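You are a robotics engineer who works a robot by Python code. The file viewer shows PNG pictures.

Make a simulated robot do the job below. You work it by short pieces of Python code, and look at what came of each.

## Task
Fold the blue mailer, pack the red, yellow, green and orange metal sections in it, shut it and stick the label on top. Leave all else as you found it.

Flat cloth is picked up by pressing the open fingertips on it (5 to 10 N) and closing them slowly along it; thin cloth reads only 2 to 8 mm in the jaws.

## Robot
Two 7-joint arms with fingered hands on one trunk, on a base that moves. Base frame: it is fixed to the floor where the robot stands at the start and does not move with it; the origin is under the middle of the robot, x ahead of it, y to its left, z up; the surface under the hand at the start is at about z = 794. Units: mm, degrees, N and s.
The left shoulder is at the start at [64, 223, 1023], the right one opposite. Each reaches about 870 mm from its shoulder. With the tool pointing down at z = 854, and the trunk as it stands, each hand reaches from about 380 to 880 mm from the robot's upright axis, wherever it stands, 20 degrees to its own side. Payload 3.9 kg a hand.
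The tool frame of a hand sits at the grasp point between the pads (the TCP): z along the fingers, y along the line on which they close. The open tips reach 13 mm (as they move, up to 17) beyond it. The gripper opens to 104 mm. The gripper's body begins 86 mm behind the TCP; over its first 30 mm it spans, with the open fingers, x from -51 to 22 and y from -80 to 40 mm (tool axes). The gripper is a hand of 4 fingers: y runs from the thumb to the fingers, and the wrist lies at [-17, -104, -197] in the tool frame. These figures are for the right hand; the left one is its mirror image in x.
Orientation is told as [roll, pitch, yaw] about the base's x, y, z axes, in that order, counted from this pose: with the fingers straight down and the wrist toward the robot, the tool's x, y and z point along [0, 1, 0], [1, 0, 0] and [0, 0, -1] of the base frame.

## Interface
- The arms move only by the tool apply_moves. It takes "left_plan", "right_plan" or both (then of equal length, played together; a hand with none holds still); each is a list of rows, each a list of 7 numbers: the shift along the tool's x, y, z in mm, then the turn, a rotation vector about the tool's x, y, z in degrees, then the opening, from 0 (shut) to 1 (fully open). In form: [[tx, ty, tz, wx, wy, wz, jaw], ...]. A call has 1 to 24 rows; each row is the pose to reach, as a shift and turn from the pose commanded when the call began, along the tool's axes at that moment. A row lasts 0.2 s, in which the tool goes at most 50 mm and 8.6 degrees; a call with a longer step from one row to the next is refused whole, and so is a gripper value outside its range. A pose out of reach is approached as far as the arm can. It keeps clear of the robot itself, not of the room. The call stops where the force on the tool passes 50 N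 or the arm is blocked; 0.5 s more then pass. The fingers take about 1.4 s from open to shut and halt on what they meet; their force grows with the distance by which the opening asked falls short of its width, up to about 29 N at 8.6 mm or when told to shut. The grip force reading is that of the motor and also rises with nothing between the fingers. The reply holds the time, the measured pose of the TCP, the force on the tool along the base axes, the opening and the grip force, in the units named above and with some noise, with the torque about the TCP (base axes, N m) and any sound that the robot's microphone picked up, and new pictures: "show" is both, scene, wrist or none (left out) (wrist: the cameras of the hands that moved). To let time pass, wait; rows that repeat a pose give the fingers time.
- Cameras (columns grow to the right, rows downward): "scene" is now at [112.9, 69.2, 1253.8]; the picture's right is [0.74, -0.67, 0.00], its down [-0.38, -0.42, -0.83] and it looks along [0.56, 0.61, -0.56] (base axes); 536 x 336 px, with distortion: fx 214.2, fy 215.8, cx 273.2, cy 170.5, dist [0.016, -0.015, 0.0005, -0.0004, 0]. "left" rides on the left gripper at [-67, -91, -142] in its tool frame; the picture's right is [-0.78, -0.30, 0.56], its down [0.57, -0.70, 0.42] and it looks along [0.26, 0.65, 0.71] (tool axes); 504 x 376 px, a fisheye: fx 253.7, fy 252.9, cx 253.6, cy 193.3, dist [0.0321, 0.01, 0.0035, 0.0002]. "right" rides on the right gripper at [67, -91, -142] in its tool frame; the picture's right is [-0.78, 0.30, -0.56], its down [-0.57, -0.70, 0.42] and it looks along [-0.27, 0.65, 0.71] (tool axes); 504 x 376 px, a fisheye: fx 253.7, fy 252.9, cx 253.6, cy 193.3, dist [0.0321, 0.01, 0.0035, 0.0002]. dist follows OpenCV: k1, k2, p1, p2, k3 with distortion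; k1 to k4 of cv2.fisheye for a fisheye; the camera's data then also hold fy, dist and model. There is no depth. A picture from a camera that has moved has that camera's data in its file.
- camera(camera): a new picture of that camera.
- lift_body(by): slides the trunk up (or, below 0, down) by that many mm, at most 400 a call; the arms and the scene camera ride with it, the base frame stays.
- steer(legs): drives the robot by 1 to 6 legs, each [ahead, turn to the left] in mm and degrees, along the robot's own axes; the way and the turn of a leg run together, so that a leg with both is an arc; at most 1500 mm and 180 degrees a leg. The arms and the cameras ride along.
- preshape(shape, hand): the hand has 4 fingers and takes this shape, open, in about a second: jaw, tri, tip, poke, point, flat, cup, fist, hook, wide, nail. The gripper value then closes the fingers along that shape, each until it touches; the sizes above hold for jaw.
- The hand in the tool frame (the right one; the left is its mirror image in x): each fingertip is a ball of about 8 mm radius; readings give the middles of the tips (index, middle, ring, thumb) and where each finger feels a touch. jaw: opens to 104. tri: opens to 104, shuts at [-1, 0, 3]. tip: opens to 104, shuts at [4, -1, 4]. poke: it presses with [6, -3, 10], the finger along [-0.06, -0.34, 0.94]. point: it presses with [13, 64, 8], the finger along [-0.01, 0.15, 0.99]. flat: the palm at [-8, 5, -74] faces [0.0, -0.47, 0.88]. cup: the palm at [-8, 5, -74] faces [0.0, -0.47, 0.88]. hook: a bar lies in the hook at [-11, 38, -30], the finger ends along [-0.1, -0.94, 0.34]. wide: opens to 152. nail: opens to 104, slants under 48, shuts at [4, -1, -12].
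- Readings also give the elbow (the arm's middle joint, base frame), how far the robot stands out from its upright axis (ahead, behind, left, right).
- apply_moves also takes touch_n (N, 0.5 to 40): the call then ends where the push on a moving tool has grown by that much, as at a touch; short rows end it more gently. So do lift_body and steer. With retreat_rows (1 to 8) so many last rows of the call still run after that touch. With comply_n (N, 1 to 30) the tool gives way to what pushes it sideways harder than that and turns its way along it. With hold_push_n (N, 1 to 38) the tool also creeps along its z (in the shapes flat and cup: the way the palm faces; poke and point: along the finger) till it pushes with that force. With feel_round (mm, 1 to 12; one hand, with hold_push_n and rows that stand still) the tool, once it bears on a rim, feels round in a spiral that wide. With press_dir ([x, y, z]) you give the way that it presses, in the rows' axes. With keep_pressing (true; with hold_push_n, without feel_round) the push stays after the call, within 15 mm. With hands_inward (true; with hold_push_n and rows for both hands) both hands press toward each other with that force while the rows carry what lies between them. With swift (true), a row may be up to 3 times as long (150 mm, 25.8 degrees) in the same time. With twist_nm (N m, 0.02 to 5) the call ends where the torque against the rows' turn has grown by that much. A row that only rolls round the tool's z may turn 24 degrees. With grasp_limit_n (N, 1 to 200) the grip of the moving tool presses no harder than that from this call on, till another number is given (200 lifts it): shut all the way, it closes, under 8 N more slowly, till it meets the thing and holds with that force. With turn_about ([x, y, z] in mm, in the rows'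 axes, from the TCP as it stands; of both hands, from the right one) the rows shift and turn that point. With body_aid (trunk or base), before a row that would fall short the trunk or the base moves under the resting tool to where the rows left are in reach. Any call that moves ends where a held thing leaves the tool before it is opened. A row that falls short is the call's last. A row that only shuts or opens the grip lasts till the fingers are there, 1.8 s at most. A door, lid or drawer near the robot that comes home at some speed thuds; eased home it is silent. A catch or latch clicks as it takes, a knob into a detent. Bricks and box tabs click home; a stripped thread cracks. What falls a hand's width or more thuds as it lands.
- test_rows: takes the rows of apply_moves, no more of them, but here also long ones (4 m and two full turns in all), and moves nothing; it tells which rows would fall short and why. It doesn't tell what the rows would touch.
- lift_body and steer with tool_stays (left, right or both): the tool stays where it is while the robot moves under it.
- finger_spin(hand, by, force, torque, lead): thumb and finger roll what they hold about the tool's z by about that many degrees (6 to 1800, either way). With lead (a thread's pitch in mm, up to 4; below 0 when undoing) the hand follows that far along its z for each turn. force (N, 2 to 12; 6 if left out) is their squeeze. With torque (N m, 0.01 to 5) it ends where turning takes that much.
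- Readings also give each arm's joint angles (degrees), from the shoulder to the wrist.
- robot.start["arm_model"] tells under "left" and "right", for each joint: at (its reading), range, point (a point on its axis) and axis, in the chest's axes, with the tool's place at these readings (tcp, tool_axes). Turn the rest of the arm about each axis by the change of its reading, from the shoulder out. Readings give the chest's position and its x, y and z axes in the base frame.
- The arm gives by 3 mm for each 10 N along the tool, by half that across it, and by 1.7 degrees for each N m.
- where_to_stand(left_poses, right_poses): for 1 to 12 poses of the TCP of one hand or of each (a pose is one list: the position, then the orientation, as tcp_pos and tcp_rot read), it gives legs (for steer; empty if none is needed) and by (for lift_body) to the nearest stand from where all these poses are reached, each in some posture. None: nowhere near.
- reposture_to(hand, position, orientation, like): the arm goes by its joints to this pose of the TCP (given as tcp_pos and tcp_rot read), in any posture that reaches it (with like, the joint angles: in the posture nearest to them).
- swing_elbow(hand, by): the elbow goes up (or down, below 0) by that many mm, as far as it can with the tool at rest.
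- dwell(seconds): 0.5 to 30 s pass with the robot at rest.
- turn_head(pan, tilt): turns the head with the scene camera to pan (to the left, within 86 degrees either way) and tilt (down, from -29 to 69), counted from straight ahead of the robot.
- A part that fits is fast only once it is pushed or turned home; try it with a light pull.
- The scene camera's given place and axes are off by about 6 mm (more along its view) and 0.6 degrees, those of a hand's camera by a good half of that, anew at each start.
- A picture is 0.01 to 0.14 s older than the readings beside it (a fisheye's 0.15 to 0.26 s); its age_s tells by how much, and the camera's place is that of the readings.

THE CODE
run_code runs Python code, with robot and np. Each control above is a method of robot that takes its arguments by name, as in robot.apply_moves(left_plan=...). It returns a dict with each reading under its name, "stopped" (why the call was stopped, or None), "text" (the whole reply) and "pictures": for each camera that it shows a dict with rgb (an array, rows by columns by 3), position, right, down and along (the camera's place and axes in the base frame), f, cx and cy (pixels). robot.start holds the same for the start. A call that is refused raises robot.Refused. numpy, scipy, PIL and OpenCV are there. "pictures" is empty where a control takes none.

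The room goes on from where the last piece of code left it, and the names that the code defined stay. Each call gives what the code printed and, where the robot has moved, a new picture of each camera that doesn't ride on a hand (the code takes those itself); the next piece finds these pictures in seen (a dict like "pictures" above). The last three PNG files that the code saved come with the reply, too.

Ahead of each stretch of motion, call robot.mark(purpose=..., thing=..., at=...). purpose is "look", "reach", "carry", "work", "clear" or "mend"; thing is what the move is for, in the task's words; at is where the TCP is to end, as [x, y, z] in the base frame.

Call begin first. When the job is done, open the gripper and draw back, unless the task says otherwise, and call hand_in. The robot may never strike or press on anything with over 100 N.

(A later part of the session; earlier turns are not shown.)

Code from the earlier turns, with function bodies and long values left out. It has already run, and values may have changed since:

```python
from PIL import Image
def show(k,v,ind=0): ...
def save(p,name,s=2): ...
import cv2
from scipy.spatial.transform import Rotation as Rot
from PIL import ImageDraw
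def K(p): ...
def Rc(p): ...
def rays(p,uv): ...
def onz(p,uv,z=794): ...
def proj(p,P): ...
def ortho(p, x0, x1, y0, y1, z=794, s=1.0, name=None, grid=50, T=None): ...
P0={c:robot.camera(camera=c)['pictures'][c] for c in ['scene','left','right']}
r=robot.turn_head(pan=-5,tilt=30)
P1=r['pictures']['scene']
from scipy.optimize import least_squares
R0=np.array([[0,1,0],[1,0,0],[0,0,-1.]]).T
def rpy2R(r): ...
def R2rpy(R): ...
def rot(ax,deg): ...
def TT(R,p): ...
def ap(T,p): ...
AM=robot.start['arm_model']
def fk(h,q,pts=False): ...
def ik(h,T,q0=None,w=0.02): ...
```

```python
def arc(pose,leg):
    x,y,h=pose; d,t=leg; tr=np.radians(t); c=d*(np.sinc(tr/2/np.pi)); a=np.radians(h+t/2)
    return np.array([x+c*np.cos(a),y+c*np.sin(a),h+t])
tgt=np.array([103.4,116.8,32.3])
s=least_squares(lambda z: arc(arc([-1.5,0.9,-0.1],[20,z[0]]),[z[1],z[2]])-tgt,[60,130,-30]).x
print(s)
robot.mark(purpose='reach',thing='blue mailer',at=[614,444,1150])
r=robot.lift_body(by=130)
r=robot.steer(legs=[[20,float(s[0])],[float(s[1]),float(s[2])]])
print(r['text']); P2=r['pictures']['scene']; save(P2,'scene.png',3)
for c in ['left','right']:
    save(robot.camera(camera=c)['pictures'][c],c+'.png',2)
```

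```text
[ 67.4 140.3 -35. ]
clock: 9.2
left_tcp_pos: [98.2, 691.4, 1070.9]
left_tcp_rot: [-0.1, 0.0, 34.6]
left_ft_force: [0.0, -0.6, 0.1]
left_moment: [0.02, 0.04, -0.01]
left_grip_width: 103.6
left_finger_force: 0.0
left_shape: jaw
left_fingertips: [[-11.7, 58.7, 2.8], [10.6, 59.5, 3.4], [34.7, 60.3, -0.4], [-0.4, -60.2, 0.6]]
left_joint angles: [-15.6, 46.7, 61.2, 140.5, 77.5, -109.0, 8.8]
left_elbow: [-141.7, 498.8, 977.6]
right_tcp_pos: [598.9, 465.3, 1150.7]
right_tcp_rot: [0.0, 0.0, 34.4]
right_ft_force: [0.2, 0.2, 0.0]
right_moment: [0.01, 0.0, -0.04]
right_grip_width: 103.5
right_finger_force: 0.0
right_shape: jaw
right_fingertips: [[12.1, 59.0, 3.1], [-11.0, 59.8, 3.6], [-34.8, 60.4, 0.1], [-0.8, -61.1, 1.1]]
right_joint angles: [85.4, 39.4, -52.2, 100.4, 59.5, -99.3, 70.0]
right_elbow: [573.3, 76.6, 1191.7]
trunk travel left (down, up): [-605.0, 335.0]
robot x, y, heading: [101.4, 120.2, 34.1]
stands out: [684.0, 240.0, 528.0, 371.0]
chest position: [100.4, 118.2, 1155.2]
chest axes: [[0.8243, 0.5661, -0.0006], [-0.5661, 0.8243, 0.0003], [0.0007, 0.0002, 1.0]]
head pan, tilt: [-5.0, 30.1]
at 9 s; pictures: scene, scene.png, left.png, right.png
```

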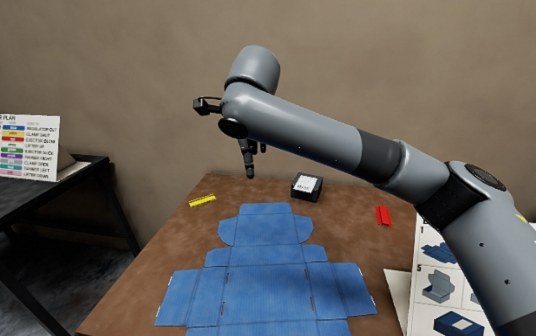

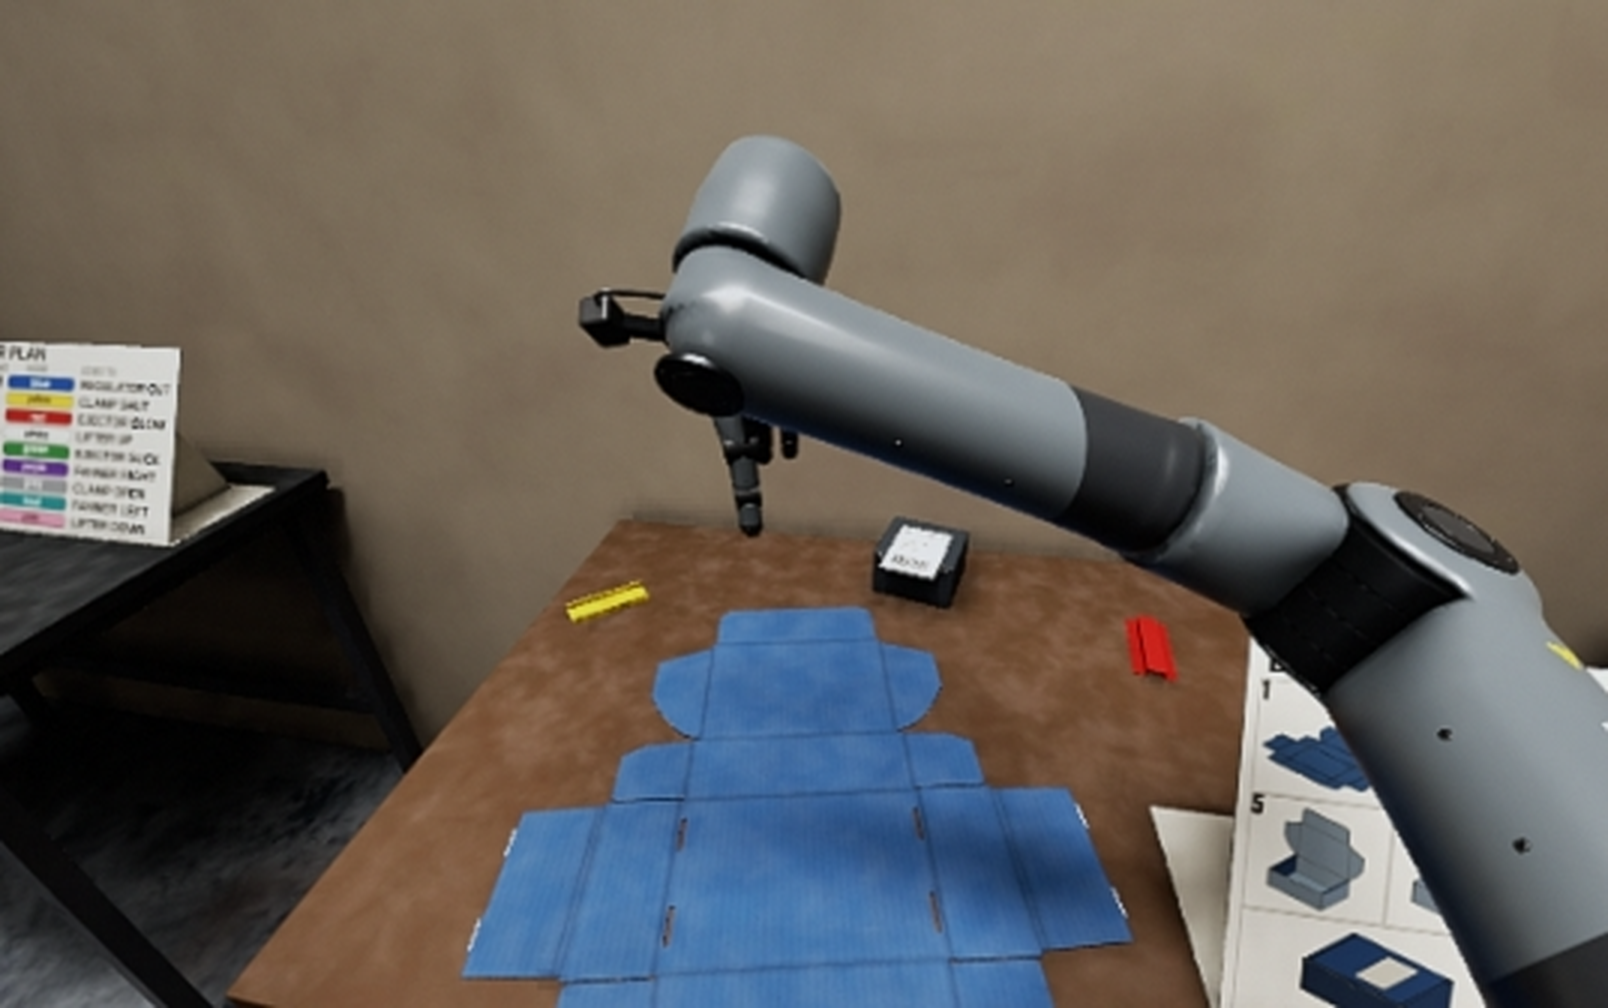

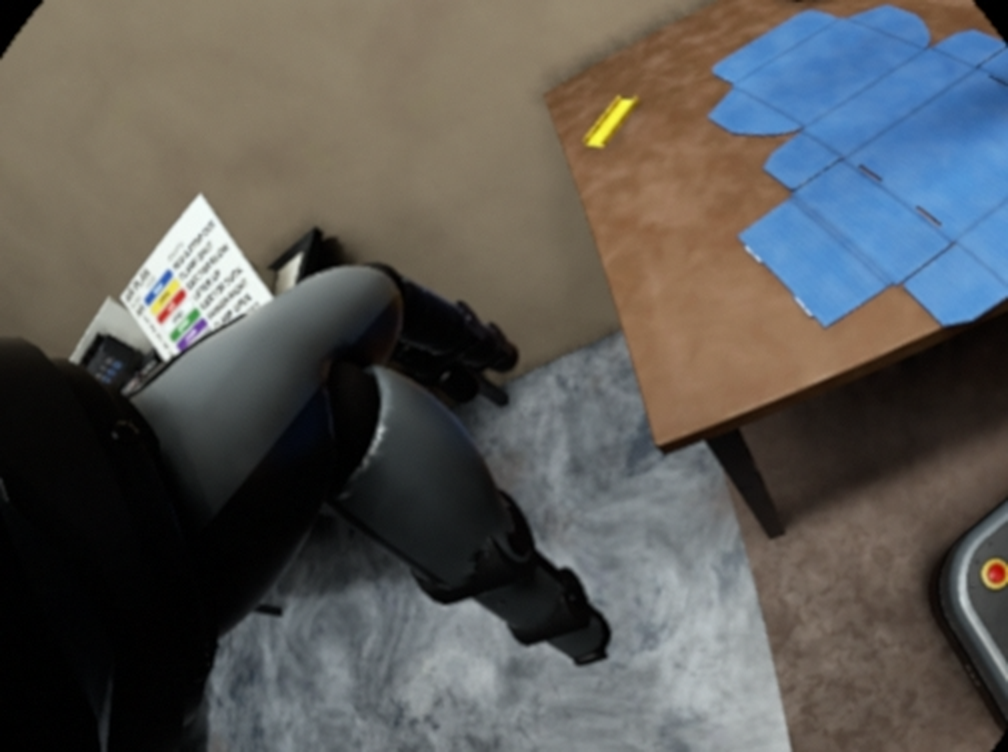

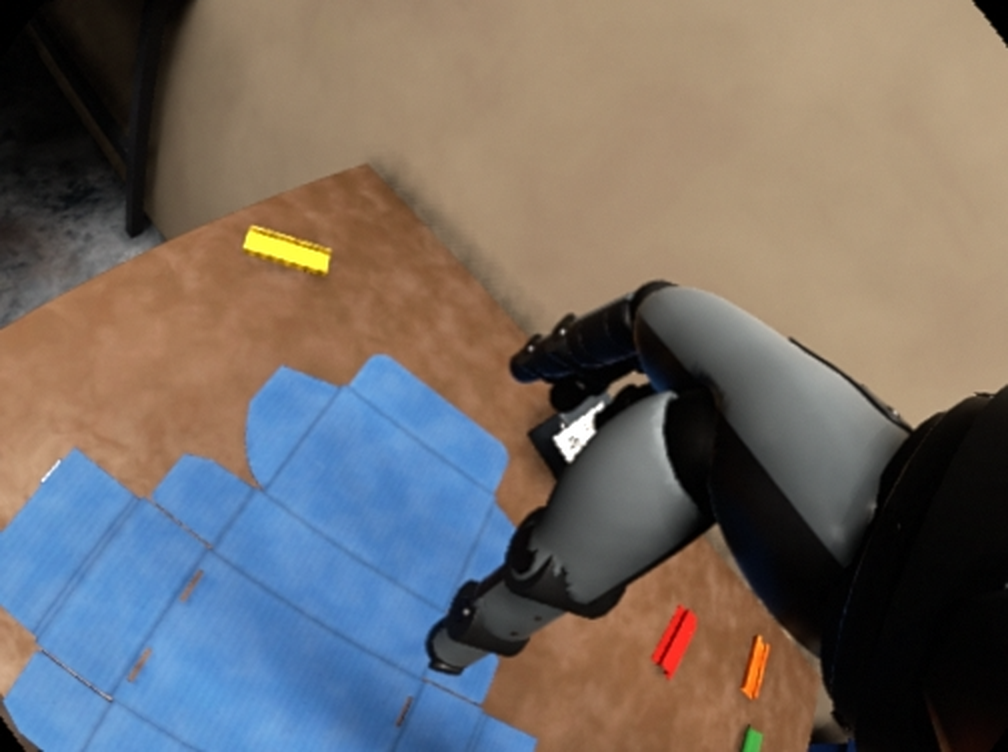

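```python
P2r=robot.camera(camera='right')['pictures']['right']; P2l=robot.camera(camera='left')['pictures']['left']
print(onz(P2r,[[337,321],[378,333],[376,372],[143,124]],800))
ortho(P2r,450,1350,-350,1000,s=1.0,name='o1.png',grid=50)
B=TT(rot('z',32.3),[526,384,796])
ortho(P2,-200,420,-330,330,z=0,s=1.6,name='o2.png',grid=50,T=B)
ortho(P2r,-200,420,-330,330,z=0,s=1.6,name='o3.png',grid=50,T=B)
```

```text
[[1008.3  125.7  800. ]
 [1164.4  -52.8  800. ]
 [1060.3 -143.   800. ]
 [ 738.8  833.2  800. ]]
at 9 s; pictures: o1.png, o2.png, o3.png
```

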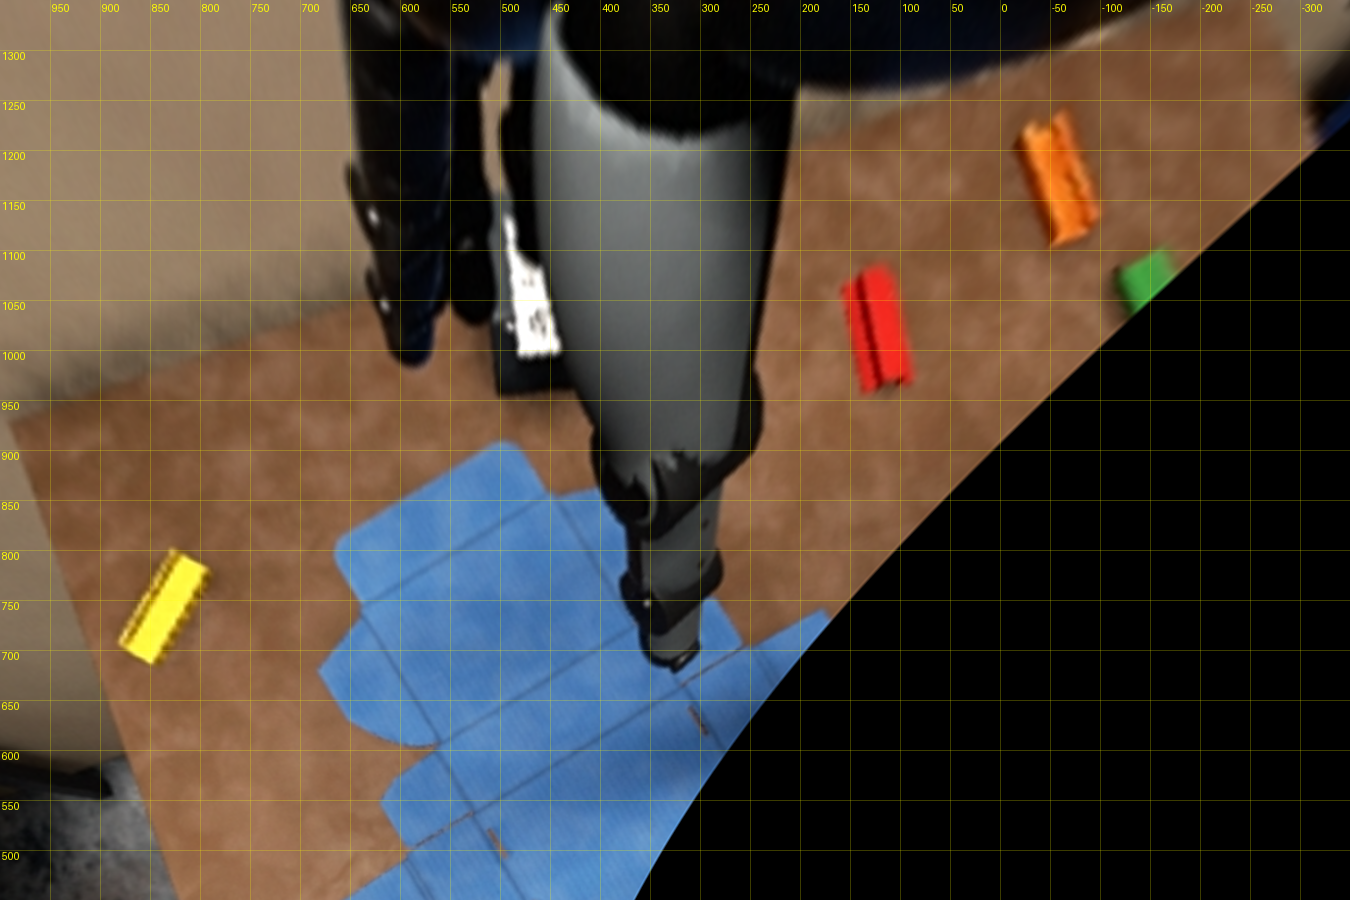

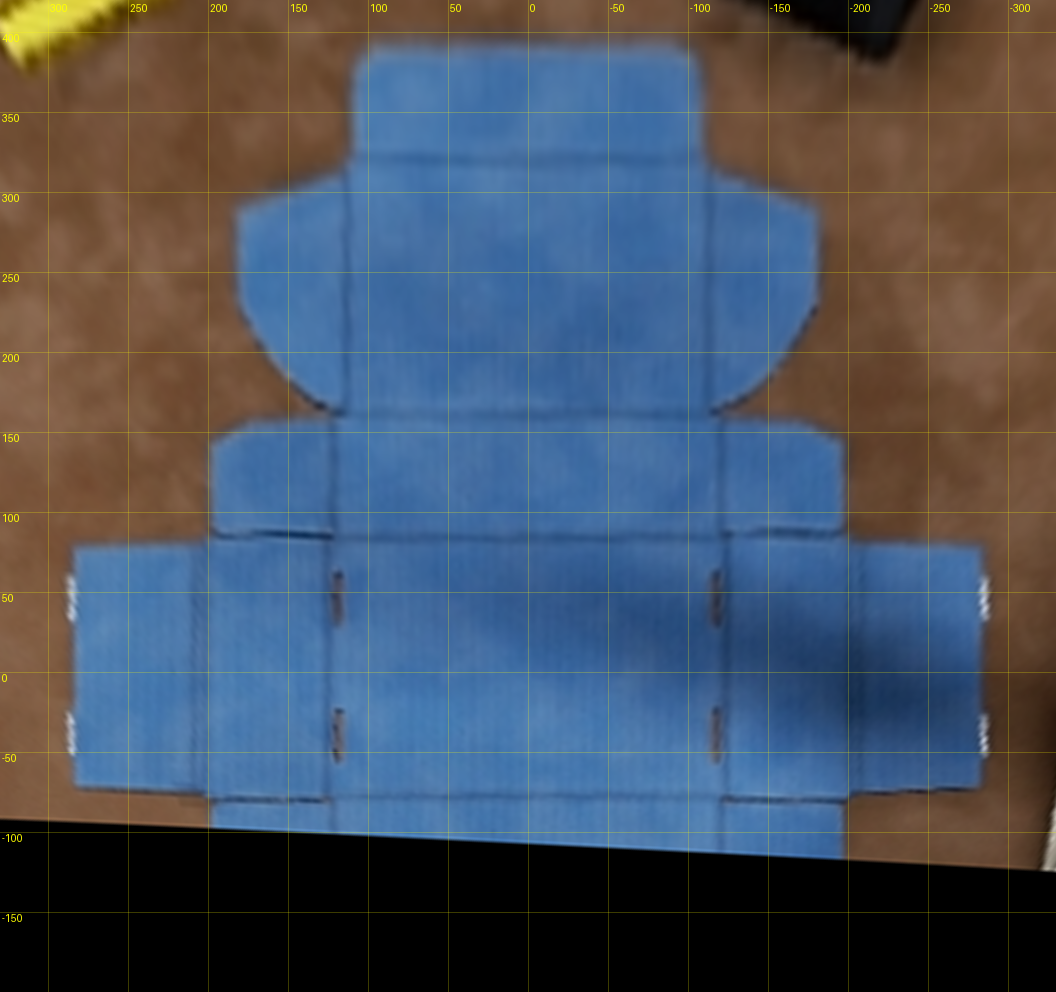

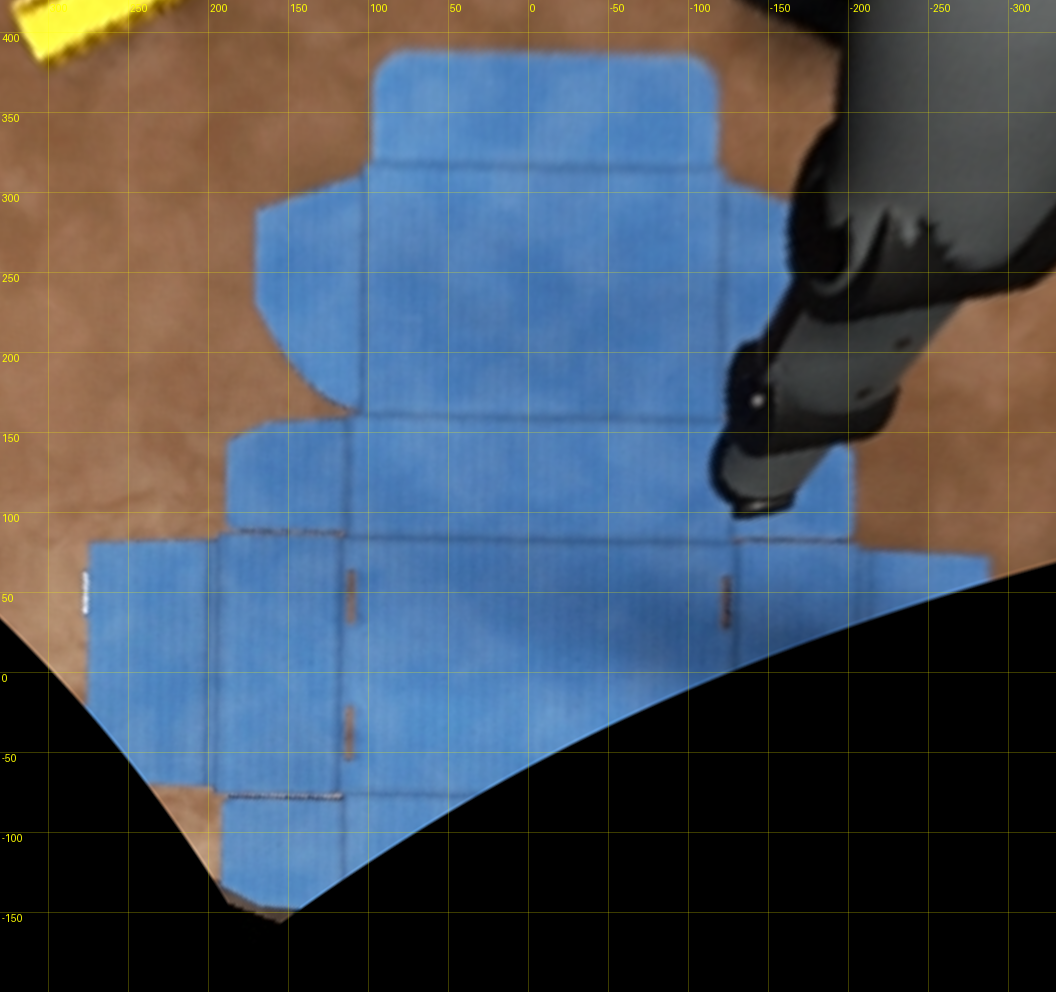

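```python
from scipy.spatial.transform import Slerp
S={'r':r}; CMD={}; JAW={'left':1.0,'right':1.0}; LOG=[]
def meas(h,r=None):
    r=r or S['r']; return TT(rpy2R(r[h+'_tcp_rot']),r[h+'_tcp_pos'])
for h in ['left','right']: CMD[h]=meas(h)
inv=np.linalg.inv
def BP(u,v,w,yaw=0,pitch=0,roll=0):
    # pose in box frame; pitch about the tool's x (positive: fingers point forward, away from the wrist), roll about tool's y
    R=rot('z',yaw)@rot('y',-pitch)@rot('x',roll)@R0
    return B@TT(R,[u,v,w])
def at_pt(T,pt):
    # shift pose T so that tool point pt lies at T's position
    T=T.copy(); T[:3,3]-=T[:3,:3]@np.array(pt,float); return T
def dist(A,C): return np.linalg.norm(A[:3,3]-C[:3,3]), np.degrees(np.linalg.norm(Rot.from_matrix(A[:3,:3].T@C[:3,:3]).as_rotvec()))
def lerp(A,C,t):
    rv=Rot.from_matrix(A[:3,:3].T@C[:3,:3]).as_rotvec()
    return TT(A[:3,:3]@Rot.from_rotvec(rv*t).as_matrix(),A[:3,3]*(1-t)+C[:3,3]*t)
def path(h,wps,mm=35,deg=7,n=None,ease=True):
    # wps: list of T or (T,jaw); gives list of (T,jaw)
    W=[(CMD[h],JAW[h])]
    for w in wps: W.append(w if isinstance(w,tuple) else (w,W[-1][1]))
    c=[max(dist(a[0],b[0])[0]/mm,dist(a[0],b[0])[1]/deg,abs(a[1]-b[1])/0.15,1e-6) for a,b in zip(W[:-1],W[1:])]
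    s=np.r_[0,np.cumsum(c)]
    if n is None: n=max(1,int(np.ceil(s[-1]*(1.12 if ease else 1))))
    t=np.arange(1,n+1)/n
    if ease and n>3:
        v=np.ones(n); v[0]=v[-1]=0.55; t=np.cumsum(v)/v.sum()
    out=[]
    for x in t*s[-1]:
        i=min(np.searchsorted(s,x-1e-9)-1,len(c)-1); i=max(i,0); f=min(1,(x-s[i])/c[i])
        out.append((lerp(W[i][0],W[i+1][0],f),W[i][1]*(1-f)+W[i+1][1]*f))
    return out
def rows(h,P,base=None):
    A=CMD[h] if base is None else base; out=[]
    for T,j in P:
        D=inv(A)@T; out.append([round(float(x),3) for x in np.r_[D[:3,3],np.degrees(Rot.from_matrix(D[:3,:3]).as_rotvec()),np.clip(j,0,1)]])
    return out
def inB(h,r=None):
    M=inv(B)@meas(h,r); return M[:3,3],R2rpy(M[:3,:3])
def tips(h,r=None):
    r=r or S['r']; return ap(inv(B)@meas(h,r),r[h+'_fingertips'])
STD=('clock','_tcp_','_ft_force','_moment','_grip_width','_finger_force','_shape','_fingertips','_joint angles','_elbow','trunk travel','robot x','stands out','chest ','head pan')
def rep(r,hs=('left','right')):
    print('t',r['clock'],'stopped:',r['stopped'])
    for l in r['text'].split('\n'):
        if not any(k in l.split(':')[0] for k in STD): print('  >',l)
    for h in hs:
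        p,e=inB(h,r); print(' ',h,'B',p,e,'F',B[:3,:3].T@np.array(r[h+'_ft_force']),'M',np.round(100*B[:3,:3].T@np.array(r[h+'_moment'])),'w',r[h+'_grip_width'],'gf',r[h+'_finger_force'],'err',np.round(dist(meas(h,r),CMD[h]),1),'q',np.round(r[h+'_joint angles']).astype(int))
def play(left=None,right=None,quiet=False,**kw):
    PL={h:p for h,p in (('left',left),('right',right)) if p}
    n=max(len(p) for p in PL.values())
    for h in PL: PL[h]=PL[h]+[PL[h][-1]]*(n-len(PL[h]))
    k=int(np.ceil(n/24)); m=int(np.ceil(n/k))
    for i in range(0,n,m):
        a={h+'_plan':rows(h,p[i:i+m]) for h,p in PL.items()}
        r=robot.apply_moves(**a,**kw); S['r']=r; LOG.append(r['text'])
        for h,p in PL.items():
            T,j=p[i:i+m][-1]; JAW[h]=j
            CMD[h]=T if (not r['stopped'] and 'hold_push_n' not in kw and 'comply_n' not in kw) else meas(h,r)
        if r['stopped']: break
    if not quiet: rep(r,tuple(PL))
    return r
def both(lw,rw,**k):
    n=max(len(path('left',lw,**k)),len(path('right',rw,**k)))
    return dict(left=path('left',lw,n=n,**k),right=path('right',rw,n=n,**k))
def test(left=None,right=None):
    PL={h:p for h,p in (('left',left),('right',right)) if p}
    for h,p in PL.items():
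        if len(p)>24: p=[p[int(round(i))] for i in np.linspace(0,len(p)-1,24)]
        t=robot.test_rows(**{h+'_plan':rows(h,p)})
        print('test',h,len(p),[l for l in t['text'].split('\n') if not any(k in l.split(':')[0] for k in STD)])
def pic(c):
    x=robot.camera(camera=c); return x['pictures'][c]
def do(r,hs=('left','right')):
    S['r']=r; LOG.append(r['text']); rep(r,hs); return r
B=TT(rot('z',32.2),[528,385,794])
pl=both([BP(20,60,130,-70)],[(BP(-130,-90,130,20),0.45)])
test(**pl)
```

```text
test left 17 ['left hand would fall short: row 4, 5, 6, 16, 17 (row 4: joint 1, 4 at its end (1 is at the shoulder); short by 22.0 mm and 3.0 degrees; another posture of the arm reaches the last pose; with body_aid the robot looks for a place from which the rows are in reach)', 'left fingertips at the last pose, as now bent (base frame): [[551.0, 400.0, 919.0], [566.0, 418.0, 918.0], [581.0, 437.0, 922.0], [465.0, 483.0, 921.0]]']
test right 17 ['right hand would fall short: row 13, 14, 15, 16, 17 (row 13: joint 4, 6 at its end (1 is at the shoulder); short by 12.0 mm and 1.0 degrees; another posture of the arm reaches the last pose; with body_aid the robot looks for a place from which the rows are in reach)', 'right fingertips at the last pose, as now bent (base frame): [[492.0, 293.0, 920.0], [511.0, 280.0, 919.0], [530.0, 265.0, 923.0], [429.0, 191.0, 922.0]]']
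at 9 s; pictures: scene
```

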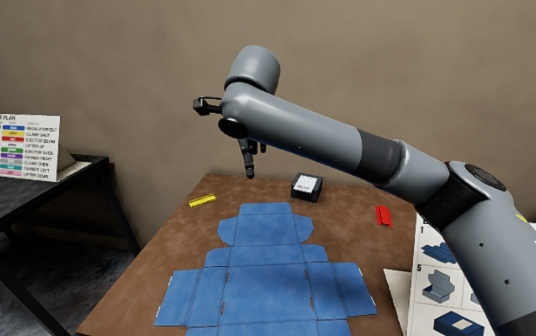

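```python
def chestT(r=None,dz=0):
    r=r or S['r']; return TT(np.array(r['chest axes']).T,np.array(r['chest position'])+[0,0,dz+4])
def margin(h,q):
    rg=np.array(AM[h]['range']); return np.minimum(q-rg[:,0],rg[:,1]-q).min()
def ikm(h,T,q0=None,dz=0):
    # posture with the best joint margins
    Tc=inv(chestT(dz=dz))@T; rg=np.array(AM[h]['range']); mid=rg.mean(1); half=(rg[:,1]-rg[:,0])/2
    sg=-1 if h=='left' else 1
    q0=np.array([20,30,-20*sg,100,30*sg,-80,0.]) if q0 is None else np.array(q0,float)
    def f(q):
        F=fk(h,q); return np.r_[F[:3,3]-Tc[:3,3],Rot.from_matrix(F[:3,:3]@Tc[:3,:3].T).as_rotvec()*300,1.0*((q-mid)/half)**3]
    s=least_squares(f,np.clip(q0,rg[:,0]+3,rg[:,1]-3),bounds=(rg[:,0]+1,rg[:,1]-1),max_nfev=60)
    return s.x,np.linalg.norm(s.fun[:6])
for dz in [0,60]:
  for h,T in [('left',BP(20,60,90,-70)),('left',BP(20,40,10,-70)),('right',BP(-130,-90,70,20,15)),('right',BP(-130,-90,10,20,15)),('right',BP(-130,-90,10,0,15)),('right',BP(-60,-90,70,20,0)),('right',BP(0,-260,10,90,15))]:
    q,e=ikm(h,T,dz=dz); print(dz,h,q,round(e,1),round(margin(h,q)),ap(inv(B)@chestT(dz=dz),fk(h,q,True)[1][3]))
```

```text
0 left [ 32.3  33.5 -31.5 113.1  62.  -79.9 -17. ] 0.0 31 [-265.4  363.4  169.1]
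0 left [ 26.9  27.  -35.6 105.8  53.7 -73.6 -22.7] 0.0 38 [-286.3  336.5  138. ]
0 right [-47.1 -22.  -43.2 143.  -21.2 -61.1 -24.8] 23.6 1 [-586.2  -79.8  156.4]
0 right [-23.   43.3 -44.1 140.5 -22.4 -51.6  45.8] 0.0 4 [-511.9 -400.5  150.5]
0 right [-25.5  27.8 -48.8 135.4 -42.  -64.7  55.9] 0.0 9 [-536.4 -331.1  115.6]
0 right [ -2.   16.5 -30.  137.    2.8 -90.9  18.4] 0.0 7 [-407.7 -285.3   78.9]
0 right [ 14.3  60.  -15.9  94.4 111.7 -76.9 -77.1] 0.0 38 [-329.2 -456.6  223.3]
60 left [ 25.7  27.3 -31.1 108.3  55.  -77.9 -24.1] 0.0 36 [-291.   340.3  197. ]
60 left [ 24.3  25.1 -38.4  99.   51.7 -67.  -27.7] 0.0 45 [-298.7  328.4  186.9]
60 right [-23.   43.3 -44.1 140.5 -22.4 -51.6  45.8] 0.0 4 [-511.9 -400.5  210.5]
60 right [-19.7  46.6 -48.6 129.5 -30.3 -43.7  58.9] 0.0 15 [-495.  -412.9  215.9]
60 right [-19.2  36.5 -53.2 125.9 -43.6 -61.6  72.6] 0.0 18 [-501.9 -370.9  185. ]
60 right [ -5.5  23.9 -33.8 131.6   2.7 -78.3  23.8] 0.0 12 [-426.6 -320.6  149.2]
60 right [ 14.8  54.4 -19.5  86.9 108.  -75.7 -83.5] 0.0 39 [-323.8 -439.1  259.8]
at 9 s; pictures: none, as the robot has not moved
```

```python
def repost(h,T,like=None):
    kw={} if like is None else dict(like=[float(x) for x in like])
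    r=robot.reposture_to(hand=h,position=[float(x) for x in T[:3,3]],orientation=[float(x) for x in R2rpy(T[:3,:3])],**kw)
    CMD[h]=T; return do(r,(h,))
def mark(p,thing,T): robot.mark(purpose=p,thing=thing,at=[float(round(x)) for x in (T[:3,3] if np.ndim(T)==2 else T)])
T=BP(-115,-90,70,15,10)
mark('reach','blue mailer front wall',T)
r=robot.lift_body(by=60); S['r']=r
for h in CMD: CMD[h]=meas(h)
q,e=ikm('right',T); print(q,e)
repost('right',T,q)
r=do(robot.preshape(shape='nail',hand='right'),('right',)); print(r['right_fingertips'])
mark('look','instruction sheet',T)
r=robot.turn_head(pan=-42,tilt=42); S['r']=r
P3=r['pictures']['scene']; save(P3,'scene.png',3)
P3r=pic('right'); save(P3r,'right.png',2)
```

```text
[-21.7  31.1 -41.8 139.3 -18.4 -62.7  36.5] 0.006507559466543982
t 15.2 stopped: None
  right B [-114.5  -90.8   69. ] [ -0.1 -10.   15.2] F [0.2 0.2 0.5] M [1. 1. 2.] w 103.9 gf 0.1 err [1.4 0.2] q [-21  32 -42 139 -18 -63  37]
t 16.1 stopped: None
  right B [-114.7  -90.9   68.9] [ -0.1 -10.   15.2] F [0.4 0.5 0.2] M [-1. -0. -3.] w 98.2 gf 0.0 err [1.4 0.2] q [-21  32 -42 139 -18 -63  37]
[[12.2, 57.7, 2.8], [-11.0, -3.1, -41.7], [-29.7, -7.2, -49.1], [-0.8, -61.1, 1.1]]
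at 18 s; pictures: scene, scene.png, right.png
```

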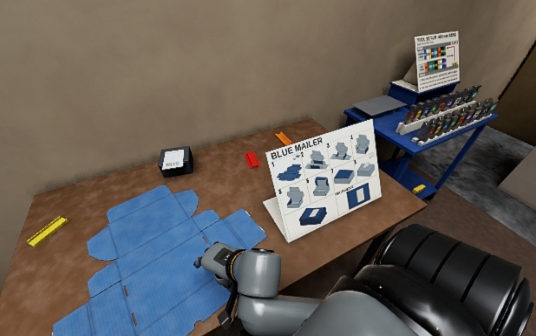

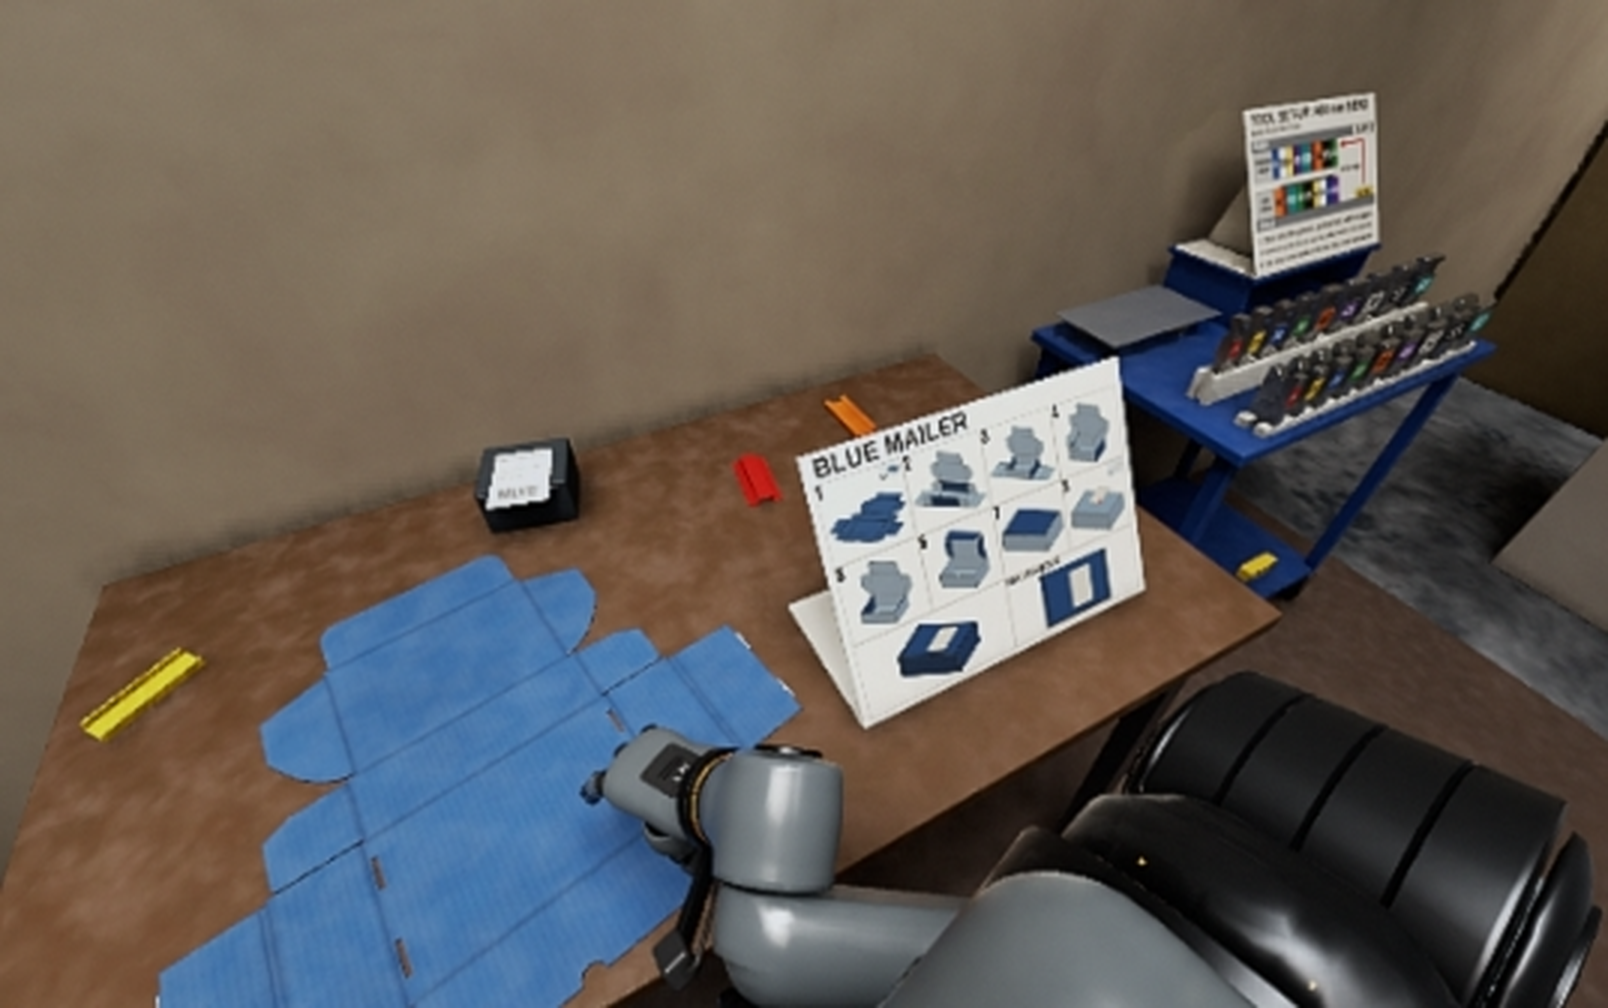

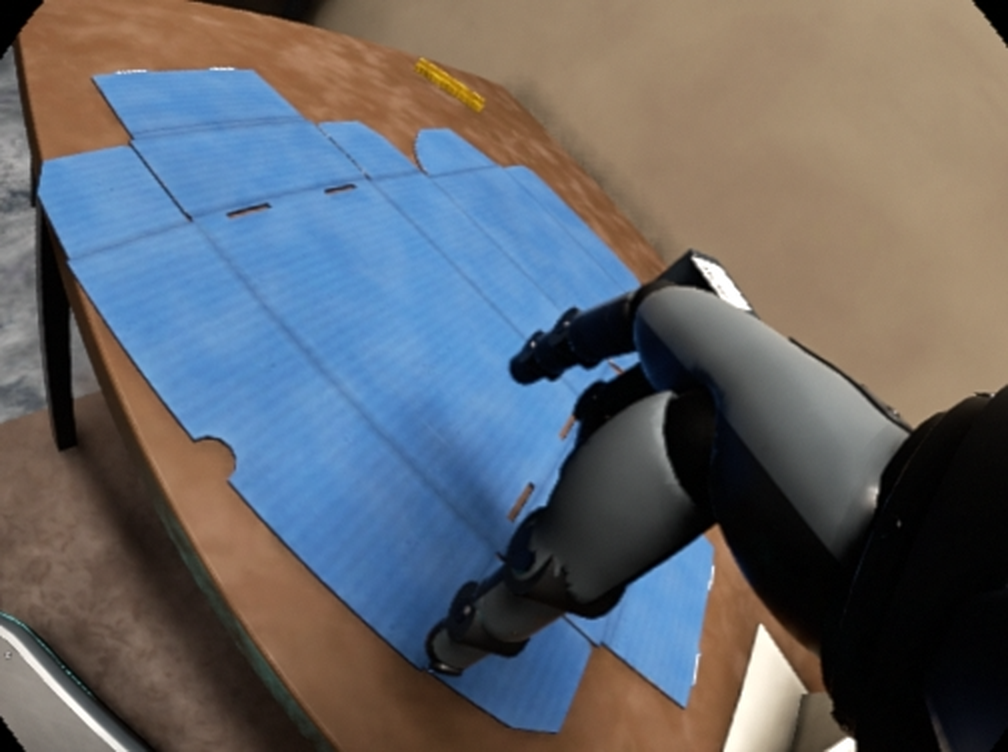

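```python
def avg(c,n=6):
    ps=[pic(c) for _ in range(n)]; p=dict(ps[0]); p['rgb']=np.mean([q['rgb'] for q in ps],0).astype(np.uint8)
    for k in ['position','right','down','along']: p[k]=np.mean([q[k] for q in ps],0)
    return p
P3=avg('scene',8); P3r=avg('right',6)
src=np.float32([[798,458],[1117,358],[1146,590],[866,728]])/3-0.33
H=cv2.getPerspectiveTransform(src,np.float32([[0,0],[1200,0],[1200,900],[0,900]]))
Image.fromarray(cv2.warpPerspective(P3['rgb'],H,(1200,900),flags=cv2.INTER_LANCZOS4)).save('sheet.png')
def crop(p,x0,y0,x1,y1,s,name,g=1.0):
    a=(255*(p['rgb'][y0:y1,x0:x1]/255.)**g).astype(np.uint8)
    Image.fromarray(a).resize(((x1-x0)*s,(y1-y0)*s),Image.BICUBIC).save(name)
crop(P3r,190,140,330,350,5,'c.png',0.55)
```

```text
at 18 s; pictures: sheet.png, c.png
```

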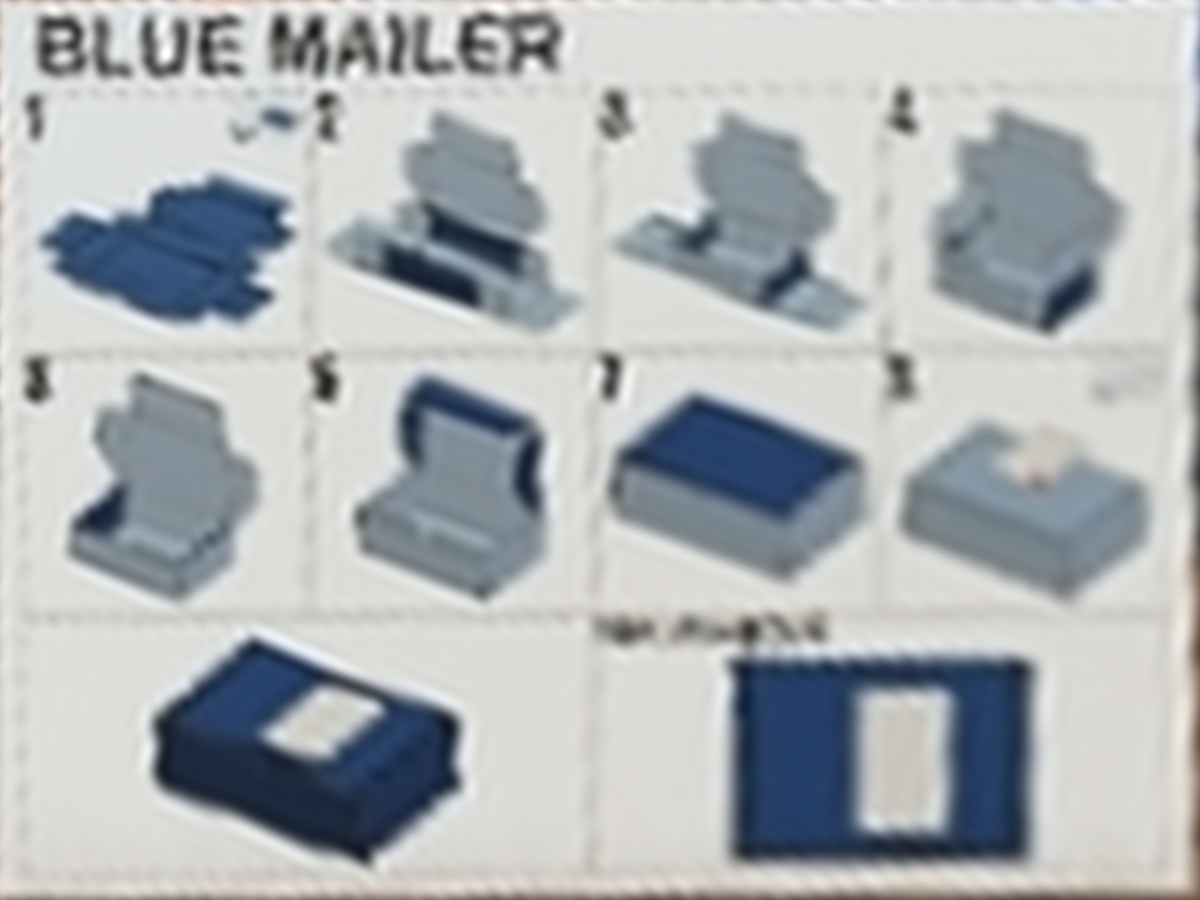

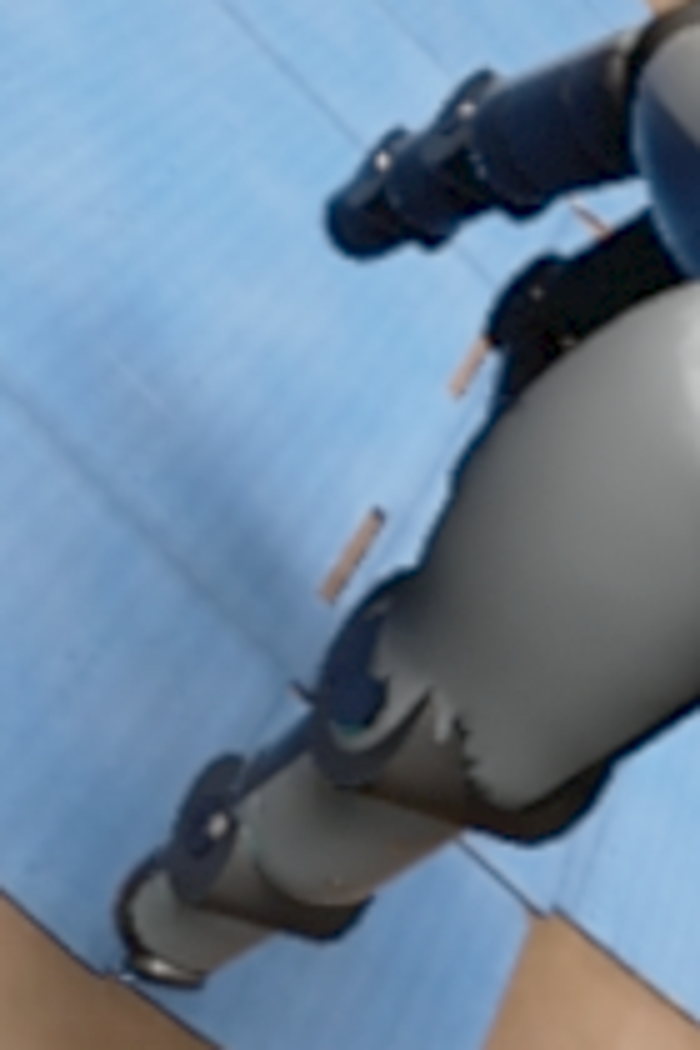

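```python
TL=BP(25,50,60,-75)
q,e=ikm('left',TL); print(q,e)
pl=dict(left=path('left',[BP(-20,330,230,-30),(TL,0.6)]))
test(**pl)
```

```text
[ 31.1  32.5 -39.9 102.9  62.4 -69.1 -27.5] 0.01533164551719909
test left 20 ['every row is in reach', 'left fingertips at the last pose, as now bent (base frame): [[558.0, 393.0, 847.0], [575.0, 409.0, 846.0], [591.0, 427.0, 850.0], [479.0, 482.0, 849.0]]']
at 18 s; pictures: scene
```

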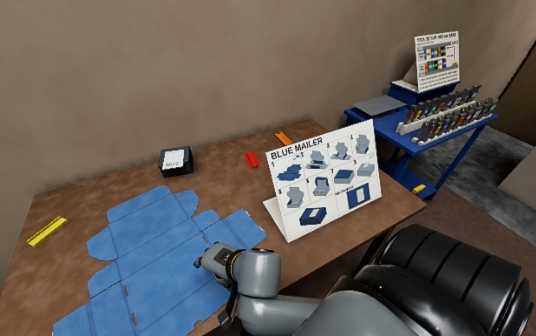

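```python
mark('reach','blue mailer base',TL)
pl['right']=path('right',[(BP(-140,-85,50,10,10),0.42)],n=len(pl['left']))
r=play(**pl); print(r['right_fingertips'],r['left_fingertips'])
r=robot.turn_head(pan=0,tilt=58); S['r']=r
P4=avg('scene',3); P4l=avg('left',4); P4r=avg('right',4)
save(P4,'scene.png',3); save(P4l,'left.png',2); save(P4r,'right.png',2)
```

```text
t 22.6 stopped: None
  > left joints allow a turn about the tool's z of: [160.0, -140.0]
  > right joints allow a turn about the tool's z of: [50.0, -320.0]
  left B [25.5 49.4 56.6] [  0.3   0.1 -75. ] F [-0.4  0.8  0.3] M [ 1. -2. -2.] w 63.9 gf 0.1 err [3.5 0.3] q [ 33  35 -43 103  64 -66 -26]
  right B [-141.6  -84.4   49.6] [ 0.1 -9.6 10. ] F [ 0.1  0.8 -0.6] M [0. 2. 0.] w 43.4 gf 0.0 err [1.7 0.4] q [-27  29 -46 136 -30 -61  43]
[[10.5, 28.2, -12.8], [-10.8, -2.3, -44.6], [-29.8, -6.9, -54.5], [0.8, -29.6, -13.3]] [[-10.6, 38.3, 3.9], [11.3, 38.7, 4.2], [32.8, 38.7, 0.1], [0.0, -40.6, 3.0]]
at 24 s; pictures: scene, scene.png, left.png, right.png
```

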